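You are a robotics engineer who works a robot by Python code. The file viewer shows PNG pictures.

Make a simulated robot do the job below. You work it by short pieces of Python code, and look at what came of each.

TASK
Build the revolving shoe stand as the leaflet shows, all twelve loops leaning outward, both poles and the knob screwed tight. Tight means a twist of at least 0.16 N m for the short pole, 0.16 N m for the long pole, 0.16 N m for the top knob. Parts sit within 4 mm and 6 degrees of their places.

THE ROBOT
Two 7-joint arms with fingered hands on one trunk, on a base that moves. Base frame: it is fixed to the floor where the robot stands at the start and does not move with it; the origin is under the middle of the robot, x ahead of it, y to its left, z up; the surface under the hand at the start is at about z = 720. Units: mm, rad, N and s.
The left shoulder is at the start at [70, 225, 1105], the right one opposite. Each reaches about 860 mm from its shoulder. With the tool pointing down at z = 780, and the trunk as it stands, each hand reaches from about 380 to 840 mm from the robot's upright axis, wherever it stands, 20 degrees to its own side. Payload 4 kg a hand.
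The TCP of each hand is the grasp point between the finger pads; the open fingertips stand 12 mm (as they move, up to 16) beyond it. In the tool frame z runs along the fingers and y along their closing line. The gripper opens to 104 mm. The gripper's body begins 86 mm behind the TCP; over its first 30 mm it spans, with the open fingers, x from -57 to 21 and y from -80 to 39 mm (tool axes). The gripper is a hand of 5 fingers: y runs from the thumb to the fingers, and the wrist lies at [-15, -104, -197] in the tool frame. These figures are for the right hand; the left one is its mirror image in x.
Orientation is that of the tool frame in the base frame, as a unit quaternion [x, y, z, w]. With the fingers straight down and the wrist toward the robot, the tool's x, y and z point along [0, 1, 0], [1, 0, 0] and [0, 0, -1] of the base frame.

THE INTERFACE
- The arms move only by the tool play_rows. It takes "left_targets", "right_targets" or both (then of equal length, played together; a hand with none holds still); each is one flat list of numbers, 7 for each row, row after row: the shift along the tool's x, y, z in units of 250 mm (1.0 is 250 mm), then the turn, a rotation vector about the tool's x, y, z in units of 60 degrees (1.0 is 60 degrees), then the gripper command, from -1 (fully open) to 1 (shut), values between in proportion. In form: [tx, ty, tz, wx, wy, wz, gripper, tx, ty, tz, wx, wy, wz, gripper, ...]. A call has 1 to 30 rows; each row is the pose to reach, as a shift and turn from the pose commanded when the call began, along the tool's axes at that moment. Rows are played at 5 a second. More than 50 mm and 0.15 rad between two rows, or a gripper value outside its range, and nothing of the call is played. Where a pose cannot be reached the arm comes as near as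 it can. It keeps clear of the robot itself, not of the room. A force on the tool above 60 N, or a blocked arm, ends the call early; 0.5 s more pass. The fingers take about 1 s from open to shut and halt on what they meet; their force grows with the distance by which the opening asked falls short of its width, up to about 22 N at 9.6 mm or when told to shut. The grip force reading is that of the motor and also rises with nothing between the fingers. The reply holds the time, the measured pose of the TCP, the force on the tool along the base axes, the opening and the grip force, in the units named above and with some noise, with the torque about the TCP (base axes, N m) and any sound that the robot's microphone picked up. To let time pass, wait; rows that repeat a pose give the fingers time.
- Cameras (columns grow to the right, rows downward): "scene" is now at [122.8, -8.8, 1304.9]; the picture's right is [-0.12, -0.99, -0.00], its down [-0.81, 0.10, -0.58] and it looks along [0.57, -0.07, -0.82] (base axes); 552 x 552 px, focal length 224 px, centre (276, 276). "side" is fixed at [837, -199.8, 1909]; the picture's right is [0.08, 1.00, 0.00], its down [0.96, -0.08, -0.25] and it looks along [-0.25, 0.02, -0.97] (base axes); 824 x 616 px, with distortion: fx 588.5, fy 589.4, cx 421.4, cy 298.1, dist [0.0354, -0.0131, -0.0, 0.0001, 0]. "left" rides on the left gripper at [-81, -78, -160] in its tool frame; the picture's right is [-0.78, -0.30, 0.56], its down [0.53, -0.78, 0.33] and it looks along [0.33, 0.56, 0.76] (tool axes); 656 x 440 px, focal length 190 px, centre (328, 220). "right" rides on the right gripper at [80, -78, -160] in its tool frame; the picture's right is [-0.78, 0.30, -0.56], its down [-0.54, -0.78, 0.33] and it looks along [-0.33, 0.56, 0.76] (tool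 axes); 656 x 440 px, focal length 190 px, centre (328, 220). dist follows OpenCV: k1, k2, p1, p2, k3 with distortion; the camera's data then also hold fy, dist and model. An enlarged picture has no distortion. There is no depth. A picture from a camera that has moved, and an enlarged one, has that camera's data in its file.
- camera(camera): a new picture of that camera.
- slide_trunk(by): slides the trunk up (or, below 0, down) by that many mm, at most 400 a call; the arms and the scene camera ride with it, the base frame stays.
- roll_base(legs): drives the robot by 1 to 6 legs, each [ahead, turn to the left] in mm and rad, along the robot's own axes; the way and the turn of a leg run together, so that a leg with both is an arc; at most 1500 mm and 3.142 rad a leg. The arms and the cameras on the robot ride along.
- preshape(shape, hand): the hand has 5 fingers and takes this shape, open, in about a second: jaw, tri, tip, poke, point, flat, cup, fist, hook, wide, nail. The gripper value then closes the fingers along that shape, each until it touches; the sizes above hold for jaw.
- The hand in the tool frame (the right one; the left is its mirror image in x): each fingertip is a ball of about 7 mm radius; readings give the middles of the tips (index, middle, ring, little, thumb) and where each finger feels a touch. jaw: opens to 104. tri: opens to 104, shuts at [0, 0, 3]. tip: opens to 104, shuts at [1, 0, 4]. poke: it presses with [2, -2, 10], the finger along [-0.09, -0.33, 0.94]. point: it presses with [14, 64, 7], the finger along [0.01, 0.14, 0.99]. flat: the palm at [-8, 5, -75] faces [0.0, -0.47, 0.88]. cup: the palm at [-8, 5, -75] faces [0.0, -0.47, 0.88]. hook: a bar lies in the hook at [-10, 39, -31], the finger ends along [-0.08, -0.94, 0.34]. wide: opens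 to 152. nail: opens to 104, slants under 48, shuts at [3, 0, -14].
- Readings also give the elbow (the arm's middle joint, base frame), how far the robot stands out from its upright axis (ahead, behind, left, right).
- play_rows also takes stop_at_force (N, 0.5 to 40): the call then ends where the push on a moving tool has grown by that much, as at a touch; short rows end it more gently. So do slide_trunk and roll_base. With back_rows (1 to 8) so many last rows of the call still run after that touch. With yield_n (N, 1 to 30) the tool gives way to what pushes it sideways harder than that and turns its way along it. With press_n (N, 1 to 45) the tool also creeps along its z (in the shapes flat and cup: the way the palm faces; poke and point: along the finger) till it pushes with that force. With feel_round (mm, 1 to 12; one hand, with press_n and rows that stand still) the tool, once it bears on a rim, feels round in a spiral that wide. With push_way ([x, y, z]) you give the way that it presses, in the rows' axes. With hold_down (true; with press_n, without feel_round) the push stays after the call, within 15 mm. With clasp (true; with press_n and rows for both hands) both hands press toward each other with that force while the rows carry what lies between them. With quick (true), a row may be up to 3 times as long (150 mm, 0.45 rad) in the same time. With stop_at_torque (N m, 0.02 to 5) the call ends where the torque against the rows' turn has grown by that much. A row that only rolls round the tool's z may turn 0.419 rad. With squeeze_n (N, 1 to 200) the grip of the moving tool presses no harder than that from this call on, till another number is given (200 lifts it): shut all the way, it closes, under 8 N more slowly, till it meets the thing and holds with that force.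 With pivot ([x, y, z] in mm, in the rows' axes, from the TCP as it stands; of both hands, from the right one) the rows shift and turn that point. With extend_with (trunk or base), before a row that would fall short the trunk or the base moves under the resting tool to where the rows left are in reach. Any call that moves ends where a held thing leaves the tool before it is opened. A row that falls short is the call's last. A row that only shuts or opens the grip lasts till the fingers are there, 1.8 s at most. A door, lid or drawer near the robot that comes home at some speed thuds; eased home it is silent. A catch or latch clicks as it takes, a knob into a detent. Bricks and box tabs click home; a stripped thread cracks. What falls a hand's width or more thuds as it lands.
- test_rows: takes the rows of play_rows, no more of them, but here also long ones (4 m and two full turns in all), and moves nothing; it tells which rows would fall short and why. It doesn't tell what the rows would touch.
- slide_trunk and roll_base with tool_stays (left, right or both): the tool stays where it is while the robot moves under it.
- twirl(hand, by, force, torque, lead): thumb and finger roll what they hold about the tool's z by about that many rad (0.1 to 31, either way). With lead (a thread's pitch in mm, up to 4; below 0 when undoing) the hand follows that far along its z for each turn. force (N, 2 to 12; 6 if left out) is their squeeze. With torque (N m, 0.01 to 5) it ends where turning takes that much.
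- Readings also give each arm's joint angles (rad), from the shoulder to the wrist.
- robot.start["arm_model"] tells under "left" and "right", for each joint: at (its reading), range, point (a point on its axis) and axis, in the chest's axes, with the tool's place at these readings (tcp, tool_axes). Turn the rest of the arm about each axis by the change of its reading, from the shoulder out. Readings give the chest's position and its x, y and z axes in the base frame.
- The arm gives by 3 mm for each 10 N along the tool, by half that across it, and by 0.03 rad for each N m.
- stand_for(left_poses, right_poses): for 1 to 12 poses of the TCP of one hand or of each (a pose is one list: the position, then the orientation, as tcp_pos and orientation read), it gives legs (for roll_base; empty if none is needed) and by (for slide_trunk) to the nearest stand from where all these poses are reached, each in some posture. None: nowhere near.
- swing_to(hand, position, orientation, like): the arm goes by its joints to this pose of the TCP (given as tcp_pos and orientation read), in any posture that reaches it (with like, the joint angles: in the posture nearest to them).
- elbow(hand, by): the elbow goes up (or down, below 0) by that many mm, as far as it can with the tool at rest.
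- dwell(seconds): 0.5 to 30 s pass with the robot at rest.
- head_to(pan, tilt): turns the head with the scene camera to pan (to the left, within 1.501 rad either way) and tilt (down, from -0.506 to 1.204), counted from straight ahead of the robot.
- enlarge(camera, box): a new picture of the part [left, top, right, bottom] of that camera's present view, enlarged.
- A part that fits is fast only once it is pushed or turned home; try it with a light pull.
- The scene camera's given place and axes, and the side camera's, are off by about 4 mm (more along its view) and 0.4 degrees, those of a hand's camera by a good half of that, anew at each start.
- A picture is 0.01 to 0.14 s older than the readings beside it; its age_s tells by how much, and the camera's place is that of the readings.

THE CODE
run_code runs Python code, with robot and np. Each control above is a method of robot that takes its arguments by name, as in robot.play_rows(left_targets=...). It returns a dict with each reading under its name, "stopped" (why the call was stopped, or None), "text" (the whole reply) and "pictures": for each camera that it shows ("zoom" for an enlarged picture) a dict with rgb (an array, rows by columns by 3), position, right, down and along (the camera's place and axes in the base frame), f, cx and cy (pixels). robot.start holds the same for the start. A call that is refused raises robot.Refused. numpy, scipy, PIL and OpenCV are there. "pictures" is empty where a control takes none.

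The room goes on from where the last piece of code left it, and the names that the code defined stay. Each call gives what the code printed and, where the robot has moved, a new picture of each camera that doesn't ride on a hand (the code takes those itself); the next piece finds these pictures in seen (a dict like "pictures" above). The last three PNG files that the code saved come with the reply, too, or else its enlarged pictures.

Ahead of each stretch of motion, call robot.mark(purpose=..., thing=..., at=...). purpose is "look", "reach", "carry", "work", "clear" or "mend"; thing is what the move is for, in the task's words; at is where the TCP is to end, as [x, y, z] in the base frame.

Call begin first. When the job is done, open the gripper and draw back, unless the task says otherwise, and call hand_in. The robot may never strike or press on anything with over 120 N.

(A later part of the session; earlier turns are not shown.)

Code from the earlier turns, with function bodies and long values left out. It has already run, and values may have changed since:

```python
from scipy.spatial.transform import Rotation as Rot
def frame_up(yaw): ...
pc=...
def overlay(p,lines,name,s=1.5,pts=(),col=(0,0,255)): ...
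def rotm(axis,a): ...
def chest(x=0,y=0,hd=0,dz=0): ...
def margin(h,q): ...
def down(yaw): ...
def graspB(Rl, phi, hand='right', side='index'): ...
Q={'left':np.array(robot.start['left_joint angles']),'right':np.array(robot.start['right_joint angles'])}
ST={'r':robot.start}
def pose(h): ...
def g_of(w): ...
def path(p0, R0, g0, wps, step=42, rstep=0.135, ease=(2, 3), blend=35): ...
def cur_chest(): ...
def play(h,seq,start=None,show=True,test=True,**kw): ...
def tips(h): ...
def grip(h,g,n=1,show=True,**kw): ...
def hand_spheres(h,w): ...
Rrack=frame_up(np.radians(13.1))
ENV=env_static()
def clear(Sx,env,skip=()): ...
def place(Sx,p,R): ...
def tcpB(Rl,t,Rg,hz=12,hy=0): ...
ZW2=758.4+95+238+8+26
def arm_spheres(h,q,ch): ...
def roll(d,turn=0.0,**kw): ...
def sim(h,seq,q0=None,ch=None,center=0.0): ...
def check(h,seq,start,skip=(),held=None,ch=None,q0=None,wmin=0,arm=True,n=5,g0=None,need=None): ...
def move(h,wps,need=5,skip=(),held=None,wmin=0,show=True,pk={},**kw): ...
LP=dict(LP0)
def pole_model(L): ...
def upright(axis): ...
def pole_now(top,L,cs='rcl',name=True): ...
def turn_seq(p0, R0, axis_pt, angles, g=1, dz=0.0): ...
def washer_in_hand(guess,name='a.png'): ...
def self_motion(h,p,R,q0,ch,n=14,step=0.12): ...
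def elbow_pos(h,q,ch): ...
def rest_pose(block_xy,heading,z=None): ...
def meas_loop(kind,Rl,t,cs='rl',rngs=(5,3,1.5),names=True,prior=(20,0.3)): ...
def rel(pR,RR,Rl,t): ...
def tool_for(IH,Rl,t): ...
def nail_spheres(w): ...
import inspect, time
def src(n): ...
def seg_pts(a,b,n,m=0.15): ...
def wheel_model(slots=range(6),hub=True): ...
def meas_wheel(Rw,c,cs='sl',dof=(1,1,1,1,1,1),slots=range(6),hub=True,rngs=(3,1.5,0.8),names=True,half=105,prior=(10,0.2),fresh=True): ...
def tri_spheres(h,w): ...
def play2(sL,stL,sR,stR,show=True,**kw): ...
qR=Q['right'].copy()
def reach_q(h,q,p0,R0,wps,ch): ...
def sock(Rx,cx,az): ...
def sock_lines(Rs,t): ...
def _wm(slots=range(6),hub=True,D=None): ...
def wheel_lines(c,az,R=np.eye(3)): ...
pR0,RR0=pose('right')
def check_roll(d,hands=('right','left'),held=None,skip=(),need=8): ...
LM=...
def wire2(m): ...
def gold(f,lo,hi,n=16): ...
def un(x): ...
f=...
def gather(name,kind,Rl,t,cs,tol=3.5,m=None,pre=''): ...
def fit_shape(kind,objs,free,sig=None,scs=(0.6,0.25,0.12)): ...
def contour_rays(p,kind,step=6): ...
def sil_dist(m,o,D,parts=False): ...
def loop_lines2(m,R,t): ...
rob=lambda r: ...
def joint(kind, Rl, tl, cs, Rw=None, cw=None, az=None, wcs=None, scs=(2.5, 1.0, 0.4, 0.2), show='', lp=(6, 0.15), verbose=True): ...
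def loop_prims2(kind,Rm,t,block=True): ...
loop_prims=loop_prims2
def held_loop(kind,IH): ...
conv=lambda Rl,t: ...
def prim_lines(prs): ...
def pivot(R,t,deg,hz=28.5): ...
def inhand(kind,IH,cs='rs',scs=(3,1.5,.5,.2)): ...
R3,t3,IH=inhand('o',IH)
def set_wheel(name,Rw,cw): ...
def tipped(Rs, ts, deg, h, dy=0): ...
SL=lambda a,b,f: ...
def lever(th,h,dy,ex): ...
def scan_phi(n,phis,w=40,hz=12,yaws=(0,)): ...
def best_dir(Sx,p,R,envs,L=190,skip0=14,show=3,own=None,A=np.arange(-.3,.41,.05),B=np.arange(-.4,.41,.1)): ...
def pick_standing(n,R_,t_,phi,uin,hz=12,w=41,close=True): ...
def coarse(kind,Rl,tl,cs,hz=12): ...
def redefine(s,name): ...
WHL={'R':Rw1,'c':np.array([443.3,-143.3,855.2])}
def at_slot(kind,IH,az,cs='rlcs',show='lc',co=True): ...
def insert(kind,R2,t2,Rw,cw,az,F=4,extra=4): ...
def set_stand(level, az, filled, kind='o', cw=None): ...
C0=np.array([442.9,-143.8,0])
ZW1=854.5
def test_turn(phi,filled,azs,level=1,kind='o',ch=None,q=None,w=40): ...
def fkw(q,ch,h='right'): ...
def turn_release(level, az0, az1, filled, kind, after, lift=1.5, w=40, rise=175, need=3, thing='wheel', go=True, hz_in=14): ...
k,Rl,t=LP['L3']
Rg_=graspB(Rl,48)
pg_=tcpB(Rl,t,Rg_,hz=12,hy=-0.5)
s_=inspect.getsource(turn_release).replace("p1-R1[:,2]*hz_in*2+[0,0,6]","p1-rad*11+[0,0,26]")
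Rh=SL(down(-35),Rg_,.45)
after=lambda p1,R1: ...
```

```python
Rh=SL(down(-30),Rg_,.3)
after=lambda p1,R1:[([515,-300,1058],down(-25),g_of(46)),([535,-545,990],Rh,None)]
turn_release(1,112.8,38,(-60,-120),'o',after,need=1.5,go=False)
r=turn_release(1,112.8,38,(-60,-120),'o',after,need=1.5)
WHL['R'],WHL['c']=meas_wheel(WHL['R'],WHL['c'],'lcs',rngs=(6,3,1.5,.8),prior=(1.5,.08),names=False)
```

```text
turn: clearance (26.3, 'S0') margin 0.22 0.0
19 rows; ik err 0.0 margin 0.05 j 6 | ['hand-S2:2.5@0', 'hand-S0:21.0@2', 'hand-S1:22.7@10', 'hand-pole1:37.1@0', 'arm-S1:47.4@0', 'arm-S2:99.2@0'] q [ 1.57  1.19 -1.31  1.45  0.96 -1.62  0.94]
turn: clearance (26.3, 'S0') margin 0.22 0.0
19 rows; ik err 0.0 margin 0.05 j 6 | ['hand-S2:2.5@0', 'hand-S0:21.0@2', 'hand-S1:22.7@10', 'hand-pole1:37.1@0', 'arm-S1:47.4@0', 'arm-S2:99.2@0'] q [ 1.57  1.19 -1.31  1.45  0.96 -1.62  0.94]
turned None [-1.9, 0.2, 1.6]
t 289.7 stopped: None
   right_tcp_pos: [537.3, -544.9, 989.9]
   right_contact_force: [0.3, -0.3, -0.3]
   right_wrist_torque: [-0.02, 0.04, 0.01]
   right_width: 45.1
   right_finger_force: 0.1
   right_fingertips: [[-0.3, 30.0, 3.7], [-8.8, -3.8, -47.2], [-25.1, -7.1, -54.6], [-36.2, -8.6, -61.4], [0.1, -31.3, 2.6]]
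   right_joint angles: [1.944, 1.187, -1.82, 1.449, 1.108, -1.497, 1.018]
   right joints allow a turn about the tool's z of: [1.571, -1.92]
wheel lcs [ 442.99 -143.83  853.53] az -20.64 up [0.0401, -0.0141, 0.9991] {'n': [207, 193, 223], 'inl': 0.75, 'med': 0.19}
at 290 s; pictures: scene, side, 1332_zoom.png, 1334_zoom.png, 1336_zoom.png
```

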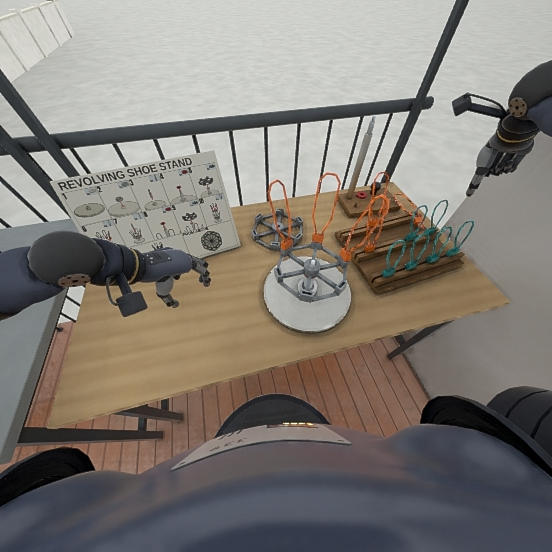

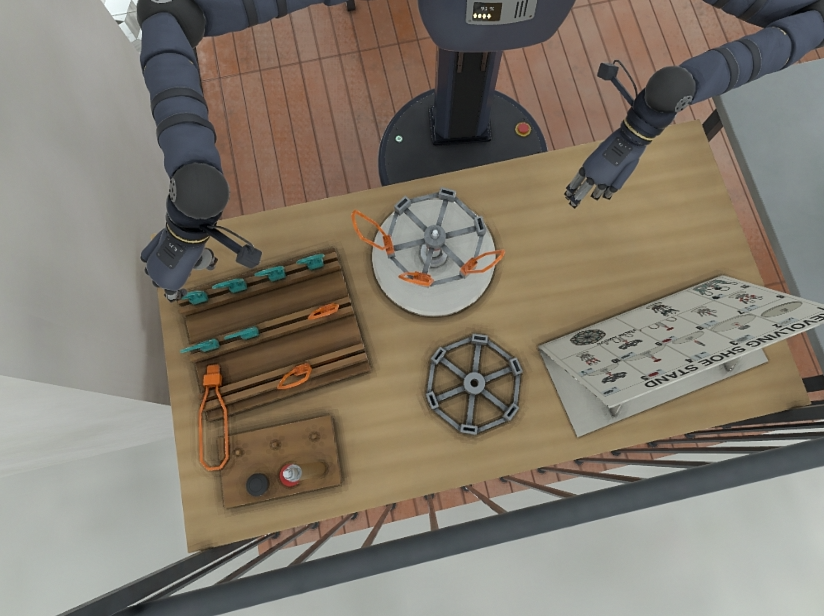

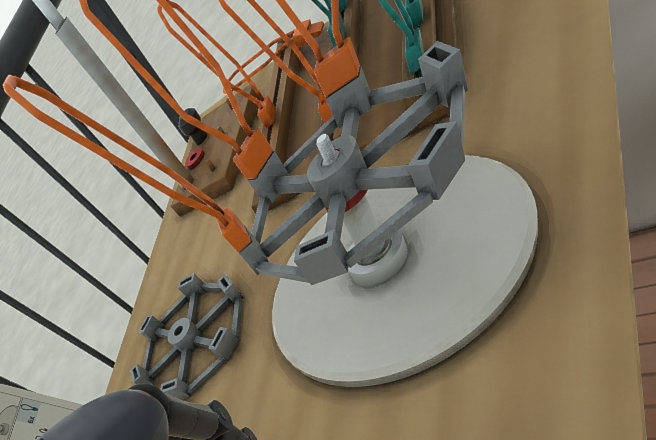

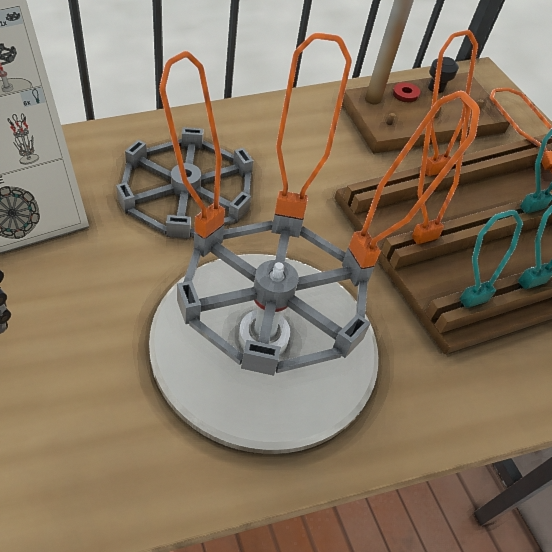

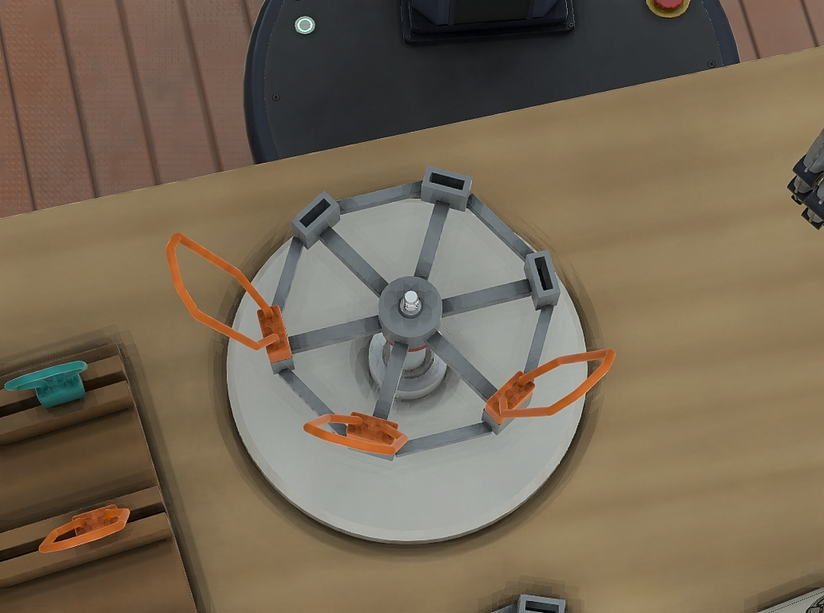

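```python
set_stand(1,99.4,(-60,-120,-180))
robot.mark(purpose='reach',thing='orange loop',at=pg_.tolist())
check_roll(178); roll(178)
k,Rl,t=LP['L3']; Rl,t=joint('o',Rl,t,'rs',scs=(2,1,.4,.2),lp=(3,.05)); LP['L3']=('o',Rl,t); ENV['L3']=loop_prims('o',Rl,t)
Rg_=graspB(Rl,48); pg_=tcpB(Rl,t,Rg_,hz=12,hy=-0.5)
r=move('right',[(pg_-Rg_[:,2]*75+[0,0,15],Rg_,g_of(44)),(pg_-Rg_[:,2]*24,None,None)],need=5)
R2,t2=joint('o',Rl,t,'rs',scs=(2,1,.4,.2),lp=(3,.05),show='r'); overlay(pc['r_f'],loop_lines2(LM['o'],R2,t2)+prim_lines(ENV['rack']),'b.png',1.5)
```

```text
roll check [('right', (100.1, 'T6', np.float64(0.4))), ('left', (103.7, 'leaflet', np.float64(1.0)))]
rolled None [151.6, -2.8, 0.006] [151.3, -0.3, 1106.6]
loop [ 662.95 -596.79  757.77] moved [0.95 0.59 1.81] turned [-0.12  0.2   0.11] {'r': (392, 0.86), 's': (438, 0.87), 'w': {}}
11 rows; ik err 0.0 margin 0.35 j 6 | ['hand-L3:11.5@10', 'hand-rack:12.6@10', 'hand-T6:32.2@10', 'arm-O2:33.0@10', 'hand-long:43.4@4'] q [ 1.45  0.75 -1.95  0.68  1.17 -1.59  1.41]
t 293.9 stopped: None
   right_tcp_pos: [687.3, -592.3, 786.5]
   right_contact_force: [-0.1, -0.7, 0.1]
   right_wrist_torque: [0.04, -0.02, 0.01]
   right_width: 43.8
   right_finger_force: 0.0
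   right_fingertips: [[0.1, 28.5, 4.2], [-8.8, -3.8, -47.2], [-25.1, -7.1, -54.6], [-36.2, -8.6, -61.4], [-0.4, -30.4, 3.0]]
   right_joint angles: [1.447, 0.764, -1.943, 0.707, 1.155, -1.602, 1.414]
   right joints allow a turn about the tool's z of: [0.175, -1.92]
loop [ 661.8  -597.4   758.46] moved [-1.15 -0.62  0.68] turned [-0.12  0.12  0.48] {'r': (492, 0.77), 's': (217, 0.69), 'w': {}}
at 294 s; pictures: scene, side, a.png, b.png
```

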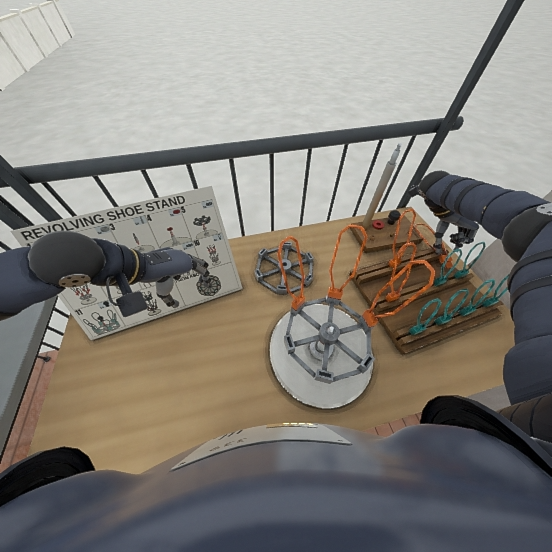

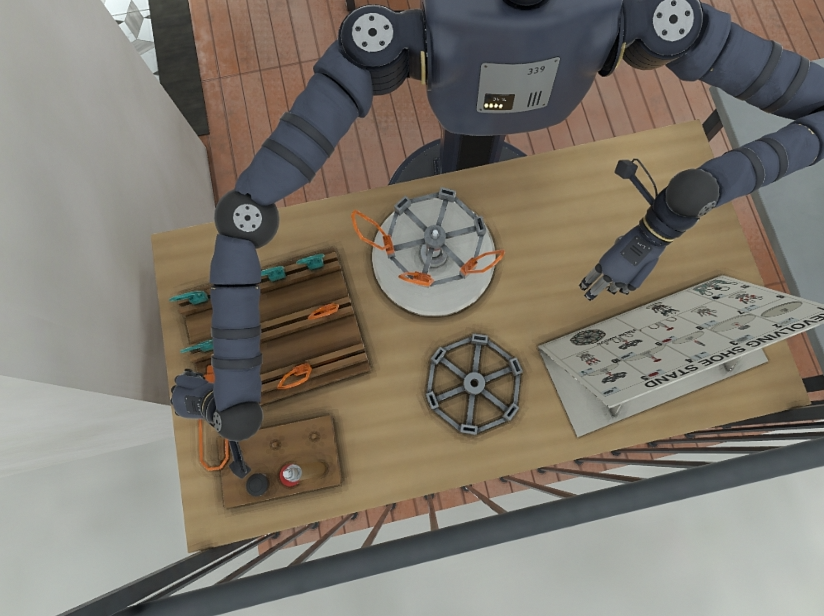

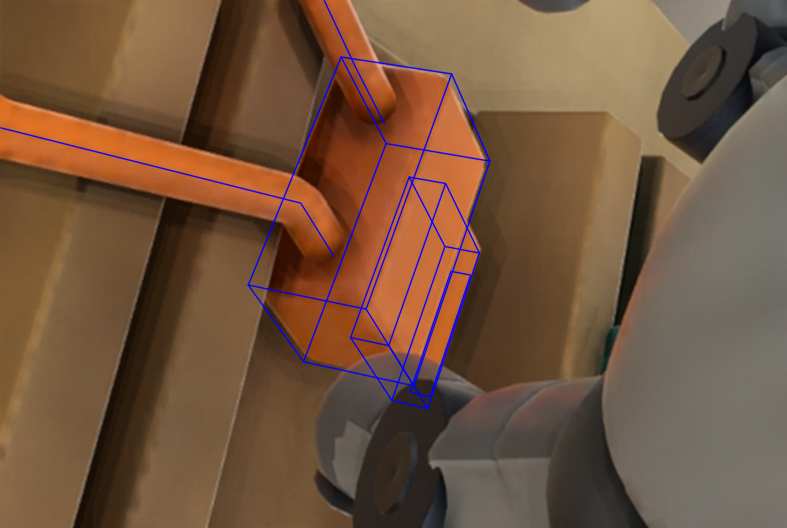

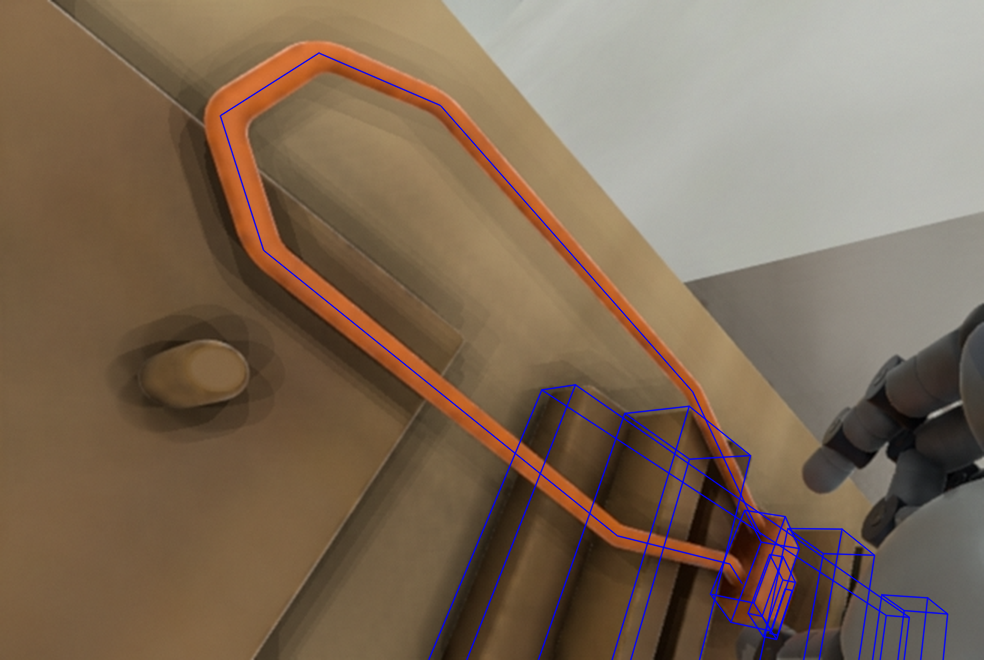

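```python
Rg_=graspB(R2,48); pg_=tcpB(R2,t2,Rg_,hz=11.5,hy=-0.3); p0,R0=pose('right')
print(clear(place(hand_spheres('right',42),pg_,Rg_),ENV,('L3',))[:2])
seq=[(p0+(pg_-p0)*f,Rg_,g_of(41)) for f in(0.25,0.55,0.8,0.95,1)]
r=play('right',seq,(p0,R0),stop_at_force=3,show=False); print(r['stopped'],r['right_touch'])
R3,t3=joint('o',R2,t2,'r',scs=(1.5,.5,.2),lp=(3,.05)); f=(tips('right')[[0,4]]-t3)@R3; print(f)
if abs(f[:,1].mean())<2.8 and 8.5<f[:,2].mean()<15:
    r=grip('right',1,squeeze_n=14,show=False); print('grip',r['right_width'],r['right_finger_force'],r['right_touch'])
    R3,t3=joint('o',R3,t3,'r',scs=(2,.7,.2),lp=(3,.08),show='r'); p0,R0=pose('right'); IH=rel(p0,R0,R3,t3); print((tips('right')[[0,4]]-t3)@R3)
    ENV.pop('L3'); IHd=rel(p0,R0,*pivot(R3,t3,-4,12)); HL=np.r_[held_loop('o',IH),held_loop('o',IHd)]
    Rs,ts=sock(WHL['R'],WHL['c'],99); p1,R1=tool_for(IHd,Rs,ts+Rs@[0,0,22+7]); print(p1,R1,np.degrees(Rot.from_matrix(R0.T@R1).magnitude()))
```

```text
[(3.1, 'rack'), (26.1, 'T6')]
Traceback (most recent call last):
  File "code156", line 4, in <module>
    r=play('right',seq,(p0,R0),stop_at_force=3,show=False); print(r['stopped'],r['right_touch'])
                                                                               ~^^^^^^^^^^^^^^^
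KeyError: 'right_touch'
at 295 s; pictures: scene, side
```

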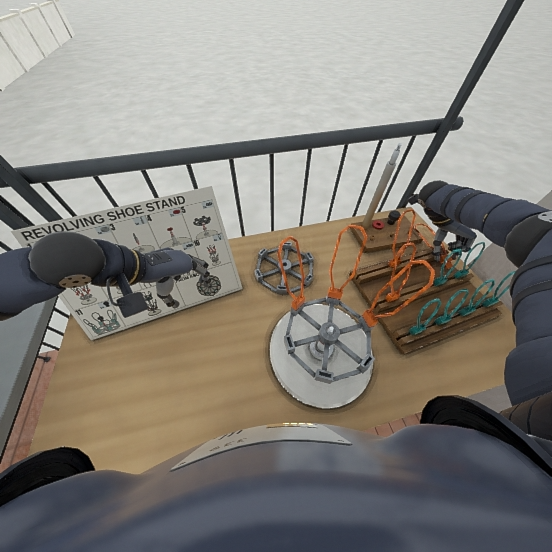

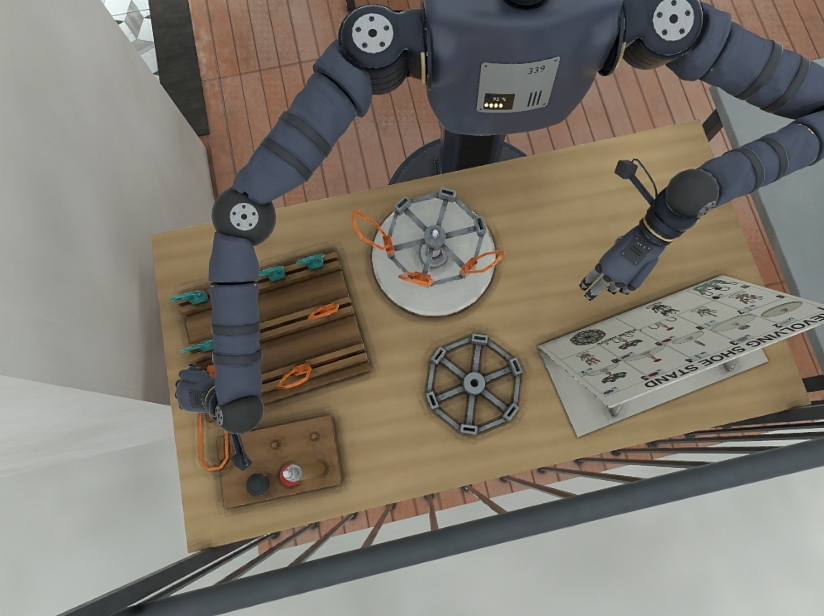

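```python
print(ST['r']['stopped'])
R3,t3=joint('o',R2,t2,'r',scs=(1.5,.5,.2),lp=(3,.05)); f=(tips('right')[[0,4]]-t3)@R3; print(f)
if abs(f[:,1].mean())<2.8 and 8.5<f[:,2].mean()<15:
    r=grip('right',1,squeeze_n=14,show=False); print('grip',r['right_width'],r['right_finger_force'],r.get('right_touch'))
    R3,t3=joint('o',R3,t3,'r',scs=(2,.7,.2),lp=(3,.08),show='r'); p0,R0=pose('right'); IH=rel(p0,R0,R3,t3); print((tips('right')[[0,4]]-t3)@R3)
    ENV.pop('L3'); IHd=rel(p0,R0,*pivot(R3,t3,-4,12)); HL=np.r_[held_loop('o',IH),held_loop('o',IHd)]
    Rs,ts=sock(WHL['R'],WHL['c'],99); p1,R1=tool_for(IHd,Rs,ts+Rs@[0,0,22+7]); print(p1,R1,np.degrees(Rot.from_matrix(R0.T@R1).magnitude()))
```

```text
None
loop [ 660.39 -597.88  758.69] moved [-1.41 -0.47  0.23] turned [-0.09  0.11  0.25] {'r': (514, 0.69), 'w': {}}
[[ 27.25   0.38  11.68]
 [-28.35  -0.13  12.31]]
grip 27.3 13.6 [[0.4, 13.8, 3.9], None, None, None, [0.3, -16.9, 3.4]]
loop [ 660.77 -596.54  759.11] moved [0.38 1.34 0.42] turned [-0.36  0.03 -0.08] {'r': (486, 0.67), 'w': {}}
[[ 20.01   0.15  10.58]
 [-21.19  -0.24  10.81]]
[431.63 -57.62 897.41] [[-0.06  0.99 -0.15]
 [ 0.59  0.16  0.79]
 [ 0.8  -0.04 -0.59]] 119.31046373816478
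at 296 s; pictures: scene, side, a.png
```

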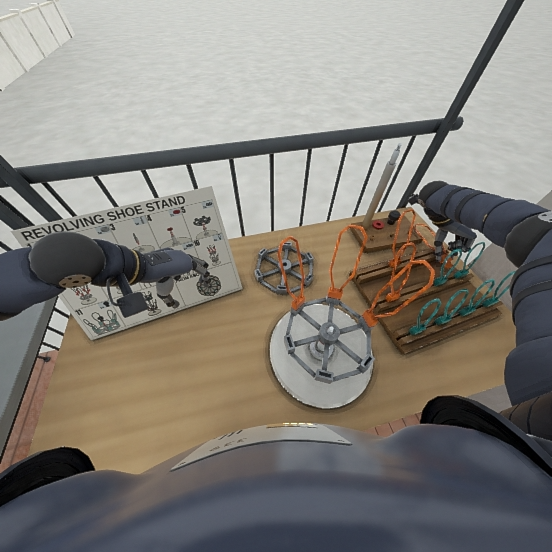

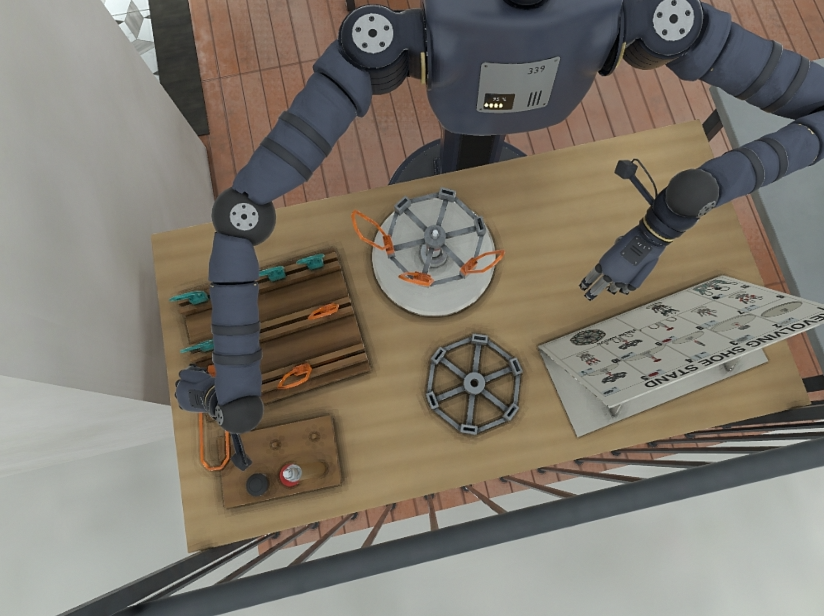

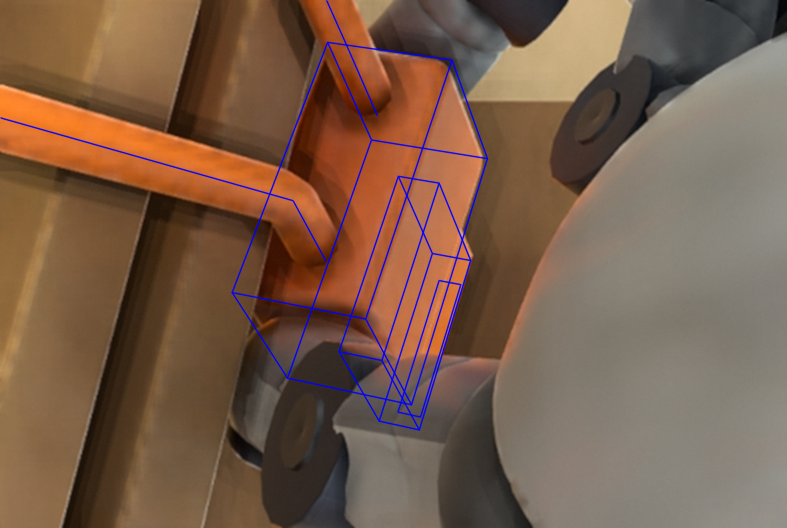

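```python
def loop_tool(IH,p,az,tilt):  # tool pose at p with the loop leaning toward az and tipped outward by tilt
    return np.array(p,float),(frame_up(np.radians(az))@rotm([1,0,0],np.radians(-tilt)))@IH[0].T
pa,Ra=loop_tool(IHd,[715,-490,1040],35,42)
s1=path(p0,R0,1,[(p0+[8,0,45],SL(R0,Ra,0.05),None),([695,-570,930],SL(R0,Ra,.5),None),(pa,Ra,None)]); q1=check('right',s1,(p0,R0),held=HL,wmin=30,n=6,skip=('rack',))
chb=chest(-26,0,0,-4); pb=pa-[178,0,0]
for mid in([([500,-300,1075],55,28),([450,-110,1060],90,8)],[([500,-300,1075],60,35),([440,-100,1050],95,18)]):
    wps=[(*loop_tool(IHd,*m),None) for m in mid]+[(p1+[0,0,50],R1,None),(p1,R1,None)]
    s2=path(pb,Ra,1,wps); check('right',s2,(pb,Ra),held=HL,wmin=30,n=8,ch=chb,q0=q1); print(sim('right',s2,q1,chb)[0][::2])
```

```text
11 rows; ik err 0.0 margin 0.38 j 6 | ['held-board:9.5@0', 'held-pegs:12.8@0', 'hand-T6:19.9@2', 'held-T6:27.6@0', 'held-table:32.3@0', 'arm-O2:32.3@0'] q [ 1.97  1.28 -1.69  1.67  1.12 -1.52  1.37]
17 rows; ik err 0.0 margin 0.26 j 4 | ['held-wheel1:7.4@16', 'held-S2:13.4@6', 'hand-S0:21.4@16', 'hand-pole1:24.1@16', 'hand-wheel1:28.3@16', 'hand-S2:37.4@5', 'arm-S2:49.3@16', 'held-S0:55.1@16'] q [ 1.39  1.08 -1.7   2.19  0.99 -0.36  1.57]
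[[ 1.98  1.27 -1.67  1.69  1.14 -1.52  1.38]
 [ 2.    1.28 -1.64  1.86  1.2  -1.5   1.45]
 [ 2.01  1.27 -1.59  2.02  1.27 -1.44  1.55]
 [ 1.99  1.26 -1.56  2.13  1.35 -1.29  1.58]
 [ 1.92  1.24 -1.55  2.2   1.41 -1.06  1.54]
 [ 1.83  1.18 -1.56  2.24  1.42 -0.82  1.5 ]
 [ 1.64  1.14 -1.64  2.25  1.27 -0.56  1.51]
 [ 1.46  1.09 -1.7   2.21  1.08 -0.39  1.55]
 [ 1.39  1.08 -1.7   2.19  0.99 -0.36  1.58]]
17 rows; ik err 0.0 margin 0.26 j 4 | ['held-wheel1:7.4@16', 'held-S2:13.7@6', 'hand-S0:21.4@16', 'hand-pole1:24.1@16', 'hand-wheel1:28.3@16', 'hand-S2:36.2@6', 'arm-S2:49.3@16', 'held-S0:55.1@16'] q [ 1.36  1.08 -1.67  2.19  1.01 -0.37  1.55]
[[ 1.98  1.27 -1.68  1.69  1.14 -1.53  1.37]
 [ 2.    1.26 -1.64  1.84  1.21 -1.52  1.39]
 [ 2.02  1.23 -1.6   1.97  1.29 -1.49  1.42]
 [ 2.    1.2  -1.56  2.08  1.38 -1.38  1.44]
 [ 1.95  1.17 -1.54  2.17  1.44 -1.19  1.42]
 [ 1.86  1.1  -1.54  2.22  1.45 -0.97  1.4 ]
 [ 1.64  1.11 -1.61  2.25  1.3  -0.63  1.46]
 [ 1.43  1.09 -1.67  2.21  1.09 -0.4   1.53]
 [ 1.37  1.08 -1.67  2.19  1.01 -0.37  1.55]]
at 296 s; pictures: none, as the robot has not moved
```

```python
robot.mark(purpose='carry',thing='orange loop',at=tool_for(IHd,Rs,ts)[0].tolist())
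r=play('right',s1,(p0,R0),show=False); print(r['stopped'],r['right_width'],r['right_finger_force'])
check_roll(-178,held=HL); roll(-178)
pR,RR=pose('right'); R3,t3=joint('o',*coarse('o',RR@IH[0],pR+RR@IH[1],'rs'),'rs',scs=(1.5,.5,.2),lp=(3,.03)); IH=rel(pR,RR,R3,t3); HL=held_loop('o',IH); print('phi',np.degrees(np.arctan2(IH[0][2,1],-IH[0][2,2])))
p1,R1=tool_for(IH,Rs,ts+Rs@[0,0,22+8])
r=move('right',[(*loop_tool(IH,[500,-300,1088],55,28),None),(*loop_tool(IH,[452,-115,1070],90,8),None),(p1+[0,0,50],R1,None),(p1,R1,None)],held=HL,wmin=30,need=5,show=False)
R2,t2,Rw1,cw1,IH=at_slot('o',IH,99,show='lrc')
```

```text
None 24.6 13.6
roll check [('right', (88.4, 'long', np.float64(0.0))), ('left', (103.2, 'leaflet', np.float64(0.0)))]
rolled None [-27.9, -1.5, 0.007] [-20.7, -0.8, 1104.3]
coarse [(np.float64(1.42), np.float64(-4.0), 0), (np.float64(1.51), np.float64(-5.0), 0), (np.float64(1.95), np.float64(-6.0), 0)]
loop [ 536.67 -491.11 1026.76] moved [ 0.33 -0.15 -0.54] turned [ 0.01 -0.03  0.95] {'r': (472, 0.74), 's': (483, 0.87), 'w': {}}
phi 52.45412851375737
18 rows; ik err 0.0 margin 0.23 j 4 | ['held-wheel1:8.4@17', 'hand-S0:22.6@17', 'hand-pole1:24.5@17', 'held-S2:26.4@6', 'hand-wheel1:29.1@17'] q [ 1.38  1.1  -1.7   2.22  0.9  -0.38  1.67]
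wheel lcs [ 443.28 -143.91  854.17] az -20.6 up [0.0404, -0.0149, 0.9991] {'n': [203, 167, 143], 'inl': 0.72, 'med': 0.2}
coarse [(np.float64(2.88), np.float64(0.0), 0), (np.float64(3.54), np.float64(1.0), 0), (np.float64(4.48), np.float64(0.0), 1.5)]
loop [427.51 -53.64 885.41] moved [ 0.41  0.33 -0.2 ] turned [ 0.3   0.09 -0.12] {'r': (394, 0.91), 'l': (334, 0.73), 'c': (298, 0.75), 's': (525, 0.88), 'w': {'l': 0.79, 'c': 0.71, 's': 0.68}}
wheel [ 443.6  -143.46  854.33] up [0.042, -0.013, 0.999] slot az 99.4 | tongue tip in slot [-2.28  1.98  7.24] block [-2.31  1.83 29.24] rot [ 0.39 -0.07 -0.31]
at 305 s; pictures: scene, side, a.png, b.png, c.png
```

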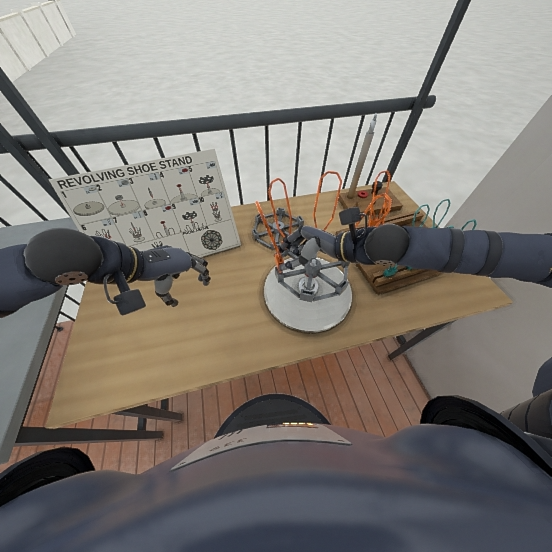

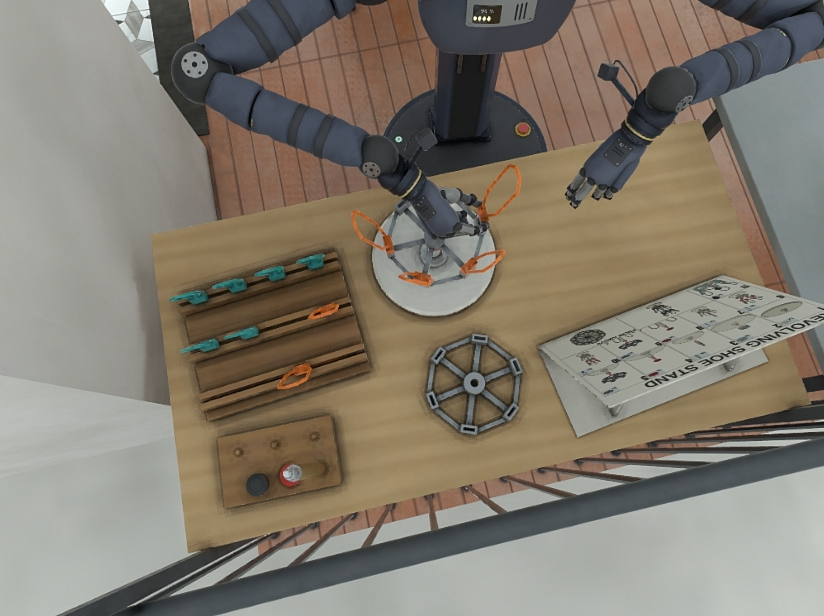

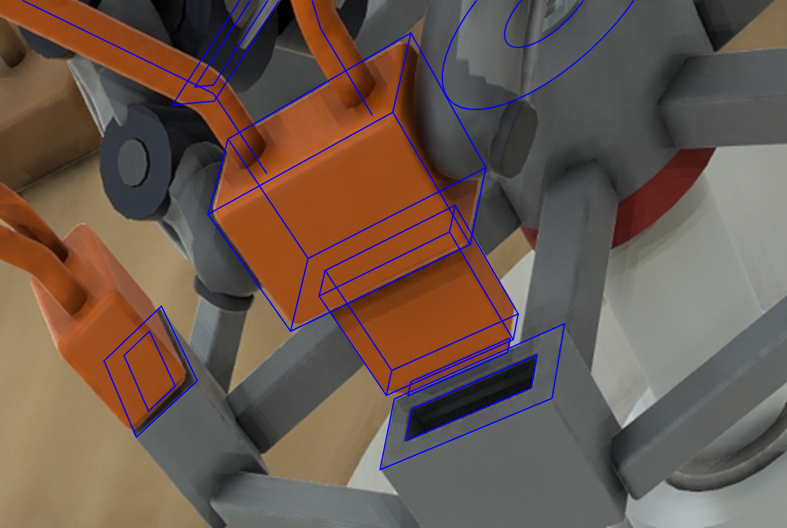

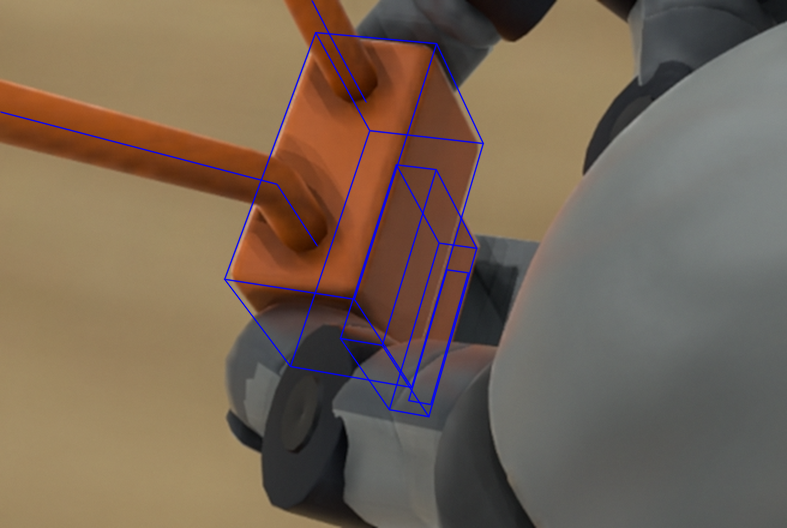

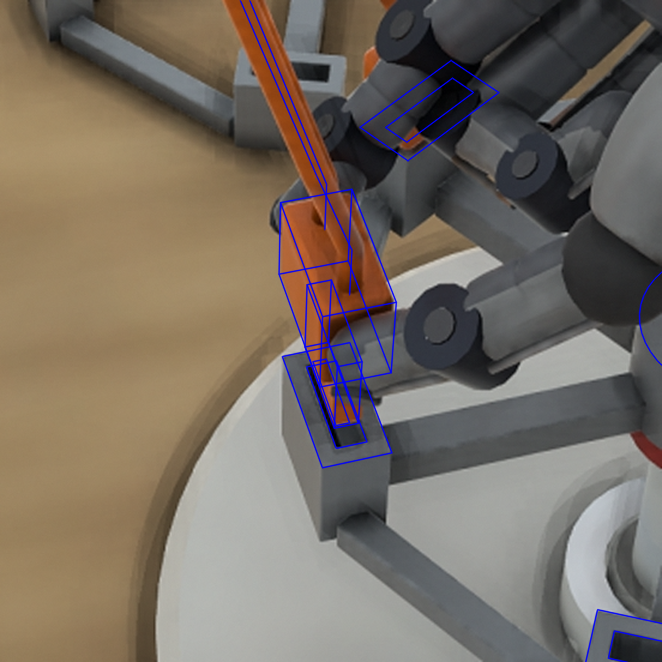

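```python
IH,r=insert('o',R2,t2,Rw1,cw1,99,extra=3)
R2,t2,Rw1,cw1,IH=at_slot('o',IH,99,show='l',co=False)
near=('rack','O1','O2','T1','T2','T3','T4','T5','T6')
scan_phi('O1',(8,12,16,20))
```

```text
t 307.0 None [-1.0, 0.1, 0.6] 24.2 []
wheel lcs [ 443.2  -143.33  854.36] az -20.72 up [0.0373, 0.0114, 0.9992] {'n': [142, 164, 163], 'inl': 0.67, 'med': 0.28}
loop [429.24 -54.79 854.42] moved [0.09 0.61 0.41] turned [-0.54  0.18 -0.74] {'r': (406, 0.88), 'l': (427, 0.76), 'c': (297, 0.66), 's': (515, 0.87), 'w': {'l': 0.72, 'c': 0.6, 's': 0.58}}
wheel [ 443.53 -143.69  854.58] up [0.038, 0.014, 0.999] slot az 99.4 | tongue tip in slot [  0.4    0.4  -21.45] block [0.44 0.03 0.54] rot [ 0.96  0.09 -0.7 ]
O1 8 0 [(-26.5, 'S2'), (2.5, 'O1'), (3.1, 'rack'), (10.8, 'T1'), (30.6, 'T2')] [(-26, 0.0, 0.27, 6.0), (20, 0.0, 0.22, 6.0), (60, 0.0, 0.17, 6.0)]
O1 12 0 [(-24.2, 'S2'), (3.2, 'rack'), (5.1, 'T1'), (6.8, 'O1'), (27.9, 'T2')] [(-26, 0.0, 0.3, 6.0), (20, 0.0, 0.25, 6.0), (60, 0.0, 0.2, 6.0)]
O1 16 0 [(-14.0, 'S2'), (-0.6, 'T1'), (3.2, 'rack'), (9.8, 'O1'), (25.7, 'T2')] [(-26, 0.0, 0.34, 6.0), (20, 0.0, 0.28, 6.0), (60, 0.0, 0.23, 6.0)]
O1 20 0 [(-17.5, 'S2'), (-5.4, 'T1'), (3.2, 'rack'), (11.5, 'O1'), (23.9, 'T2')] [(-26, 0.0, 0.37, 6.0), (20, 0.0, 0.31, 6.0), (60, 0.0, 0.26, 6.0)]
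at 307 s; pictures: scene, side, a.png
```

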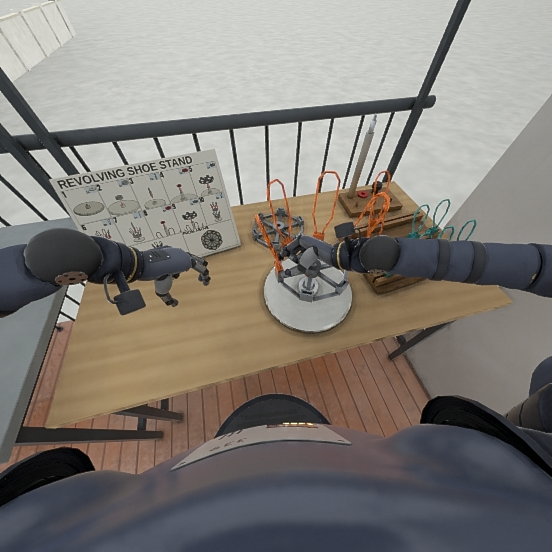

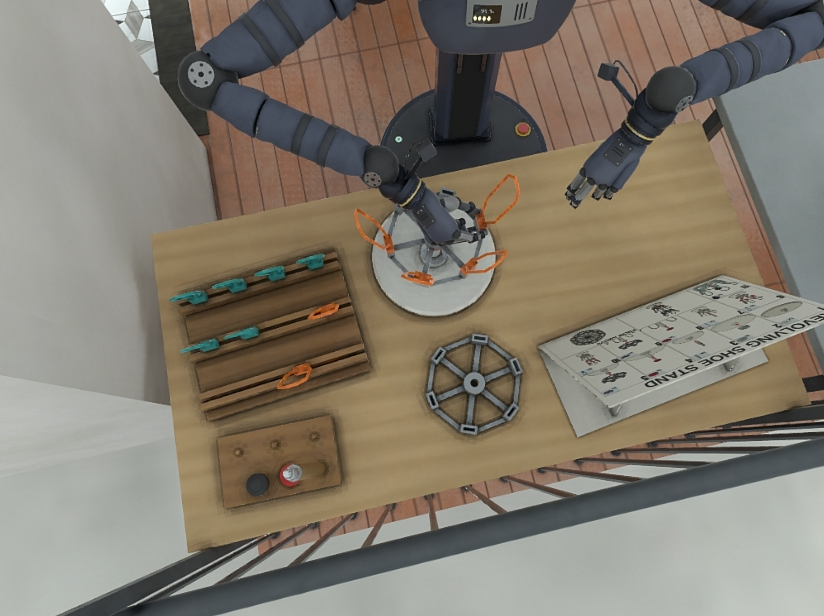

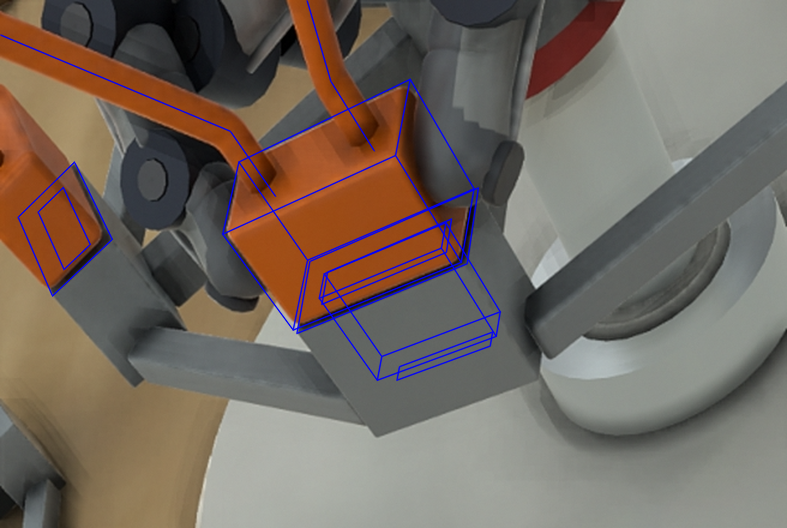

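```python
def graspBr(Rl,phi,ro): return graspB(Rl@rotm([0,1,0],np.radians(ro)),phi)
k,Rl,t=LP['O1']; ch=cur_chest()
for ro in(0,6,10,14):
  for phi in(9,12):
    Rg_=graspBr(Rl,phi,ro); pg_=tcpB(Rl,t,Rg_,hz=12.5); q=reach_q('right',qR,pR0,RR0,[(pg_+[0,0,200],Rg_,0),(pg_,None,0)],ch)
    Sx=np.r_[place(hand_spheres('right',41),pg_,Rg_),arm_spheres('right',q[0],ch)]; out=[]
    for az in(45,52,60,68,76):
        set_stand(1,az,(0,-60,-120,-180)); out.append((az,clear(Sx,{n:v for n,v in ENV.items() if n[0]=='S'})[0]))
    E={n:ENV[n] for n in near}; E['O1']=ENV['O1'][1:8]
    print(ro,phi,(pg_+Rg_@[-15,-104,-197]).round(0),out,clear(Sx,E)[:3],round(q[2],2))
```

```text
0 9 [ 491. -272.  971.] [(45, (-22.4, 'S2')), (52, (-18.8, 'S2')), (60, (-26.6, 'S2')), (68, (-21.6, 'S2')), (76, (-11.5, 'S3'))] [(3.6, 'rack'), (3.7, 'O1'), (9.2, 'T1')] 0.23
0 12 [ 481. -274.  968.] [(45, (-15.0, 'S2')), (52, (-22.6, 'S2')), (60, (-26.5, 'S2')), (68, (-14.3, 'S2')), (76, (-10.3, 'S3'))] [(3.7, 'rack'), (5.1, 'T1'), (6.9, 'O1')] 0.25
6 9 [ 496. -292.  981.] [(45, (-7.1, 'S2')), (52, (-4.0, 'S2')), (60, (-10.5, 'S2')), (68, (-5.4, 'S2')), (76, (4.4, 'S3'))] [(0.8, 'rack'), (2.3, 'O1'), (8.8, 'T1')] 0.27
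6 12 [ 486. -294.  978.] [(45, (-2.5, 'S2')), (52, (-8.7, 'S2')), (60, (-10.0, 'S2')), (68, (-0.5, 'S2')), (76, (5.2, 'S3'))] [(0.8, 'rack'), (4.0, 'T1'), (4.5, 'O1')] 0.29
10 9 [ 499. -306.  986.] [(45, (4.6, 'S2')), (52, (6.1, 'S2')), (60, (1.5, 'S2')), (68, (6.6, 'S2')), (76, (16.5, 'S3'))] [(-1.1, 'rack'), (1.2, 'O1'), (8.8, 'T1')] 0.29
10 12 [ 489. -308.  984.] [(45, (8.0, 'S2')), (52, (2.5, 'S2')), (60, (2.0, 'S2')), (68, (10.5, 'S2')), (76, (17.1, 'S3'))] [(-1.1, 'rack'), (3.6, 'O1'), (3.9, 'T1')] 0.32
14 9 [ 503. -321.  990.] [(45, (16.5, 'S2')), (52, (16.8, 'S2')), (60, (14.2, 'S2')), (68, (19.3, 'S2')), (76, (29.1, 'S3'))] [(-3.0, 'rack'), (1.0, 'O1'), (8.8, 'T1')] 0.32
14 12 [ 493. -322.  988.] [(45, (18.2, 'S2')), (52, (14.6, 'S2')), (60, (14.6, 'S2')), (68, (22.5, 'S2')), (76, (29.5, 'S3'))] [(-3.0, 'rack'), (3.4, 'O1'), (3.9, 'T1')] 0.35
at 307 s; pictures: none, as the robot has not moved
```

```python
def best_dir2(h_sph,pg,Rg,envs,own=None,L=200,skip0=14,A=np.arange(-.2,.31,.05),B=np.arange(-.1,.51,.1),show=3,held=None):
    E={n:v for n,v in ENV.items() if n in envs or n[0] in 'SU' or n in('wheel1','wheel2','pole2')}
    if own: E[own]=ENV[own][1:8]
    ch=cur_chest(); q=reach_q('right',qR,pR0+ch[0]-chest(-26)[0],RR0,[(pg+[0,0,200],Rg,0),(pg,None,0)],ch)[0]; AS=arm_spheres('right',q,ch); wr=pg+Rg@[-15,-104,-197]; AS=AS[np.linalg.norm(AS[:,:3]-wr,axis=1)<170]
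    S0=np.r_[place(h_sph,pg,Rg),AS]; out=[]; ss=np.arange(skip0,L,12)
    for a in A:
        for b in B:
            u=Rrack@np.array([b,a,1.]); u/=np.linalg.norm(u)
            Sall=np.concatenate([S0+np.r_[u*s,0] for s in ss]); out.append((clear(Sall,E)[:4],round(float(a),2),round(float(b),2),u))
    out.sort(key=lambda x:-min(v-(4 if n[0] in 'SUw' else 0) for v,n in x[0])+2*np.hypot(x[1],x[2]))
    for o in out[:show]: print(o[:3])
    return out[0][3]
set_stand(1,70,(0,-60,-120,-180)); Rg_=graspBr(Rl,11,10); pg_=tcpB(Rl,t,Rg_,hz=13.2)
uin=best_dir2(hand_spheres('right',41),pg_,Rg_,near,own='O1')
after=lambda p1,R1:[([490,-220,1075],SL(R1,Rg_,.65),g_of(42)),(pg_+uin*275,Rg_,None),(pg_+uin*190,Rg_,None)]
turn_release(1,99.4,70,(-60,-120,-180),'o',after,need=1.5,w=43,rise=190,go=False)
```

```text
([(4.1, 'O1'), (4.5, 'T1'), (9.6, 'S2'), (13.6, 'rack')], -0.05, 0.0)
([(3.8, 'T1'), (4.9, 'O1'), (10.1, 'S2'), (13.5, 'rack')], -0.1, 0.0)
([(3.2, 'T1'), (3.7, 'O1'), (11.6, 'S2'), (13.4, 'rack')], -0.15, 0.1)
turn: clearance (4.5, 'pole1') margin 0.23 0.0
20 rows; ik err 0.0 margin 0.05 j 6 | ['hand-S3:3.7@0', 'hand-pole1:4.9@0', 'hand-S0:16.6@0', 'arm-S2:28.7@2', 'hand-S1:31.8@12', 'hand-S2:42.9@1'] q [ 1.53  1.   -1.29  1.71  1.08 -1.9   1.98]
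at 307 s; pictures: none, as the robot has not moved
```

```python
r=turn_release(1,99.4,70,(-60,-120,-180),'o',after,need=1.5,w=43,rise=190)
WHL['R'],WHL['c']=meas_wheel(WHL['R'],WHL['c'],'lcs',rngs=(6,3,1.5,.8),prior=(1.5,.08),names=False)
R_,t_=joint('o',Rl,t,'r',scs=(1.5,.5,.2),lp=(2,.03)); overlay(pc['r_f'],loop_lines2(LM['o'],R_,t_),'a.png',1.5); print(pose('right')[0]-(pg_+uin*190))
def refit_stand(level,azs,kind='o',cs='ls'):
    pre='S' if level==1 else 'U'
    for n in [n for n in ENV if n[0]==pre and n[1:].isdigit()]: ENV.pop(n)
    for i,az in enumerate(azs):
        Rs,ts=sock(WHL['R'],WHL['c'],az); R2,t2=joint(kind,Rs,ts,cs,scs=(3,1,.3),lp=(1,.05),verbose=False); ENV[f'{pre}{i}']=loop_prims(kind,R2,t2)
        print(az,Rs.T@(t2-ts),np.degrees(Rot.from_matrix(Rs.T@R2).as_rotvec()),ST['q'])
refit_stand(1,(70,10,-50,-110))
```

```text
turn: clearance (4.5, 'pole1') margin 0.23 0.0
20 rows; ik err 0.0 margin 0.05 j 6 | ['hand-S3:3.7@0', 'hand-pole1:4.9@0', 'hand-S0:16.6@0', 'arm-S2:28.7@2', 'hand-S1:31.8@12', 'hand-S2:42.9@1'] q [ 1.53  1.   -1.29  1.71  1.08 -1.9   1.98]
turned None [-0.7, -0.2, 1.4]
t 314.1 stopped: None
   right_tcp_pos: [542.1, -367.0, 967.0]
   right_contact_force: [0.6, -0.3, -1.3]
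   right_wrist_torque: [0.0, 0.03, 0.03]
   right_width: 40.8
   right_finger_force: 0.0
   right_fingertips: [[0.2, 28.0, 3.7], [-8.1, -4.6, -46.9], [-25.0, -6.8, -56.3], [-36.6, -8.4, -62.0], [0.4, -28.4, 2.4]]
   right_joint angles: [1.78, 1.018, -1.635, 1.719, 1.208, -1.766, 2.053]
   right joints allow a turn about the tool's z of: [1.571, -4.363]
wheel lcs [ 443.22 -143.83  854.2 ] az -50.01 up [0.0413, -0.0088, 0.9991] {'n': [190, 170, 214], 'inl': 0.71, 'med': 0.18}
loop [ 551.61 -365.56  762.27] moved [ 0.76 -0.13  1.21] turned [-0.07  0.28  0.11] {'r': (360, 0.89), 'w': {}}
[ 0.96 -1.03 -1.03]
70 [0.04 0.25 0.5 ] [ 0.59 -0.05 -0.86] {'l': (454, 0.72), 's': (556, 0.93), 'w': {}}
10 [-0.24  0.39  0.29] [-1.3   0.22  0.06] {'l': (515, 0.47), 's': (410, 0.73), 'w': {}}
-50 [-0.29  0.2   0.31] [-1.34  0.05  0.13] {'l': (437, 0.31), 's': (485, 0.79), 'w': {}}
-110 [-0.21  0.26  0.38] [-1.34  0.12  0.14] {'l': (127, 0.76), 's': (554, 0.85), 'w': {}}
at 314 s; pictures: scene, side, a.png
```

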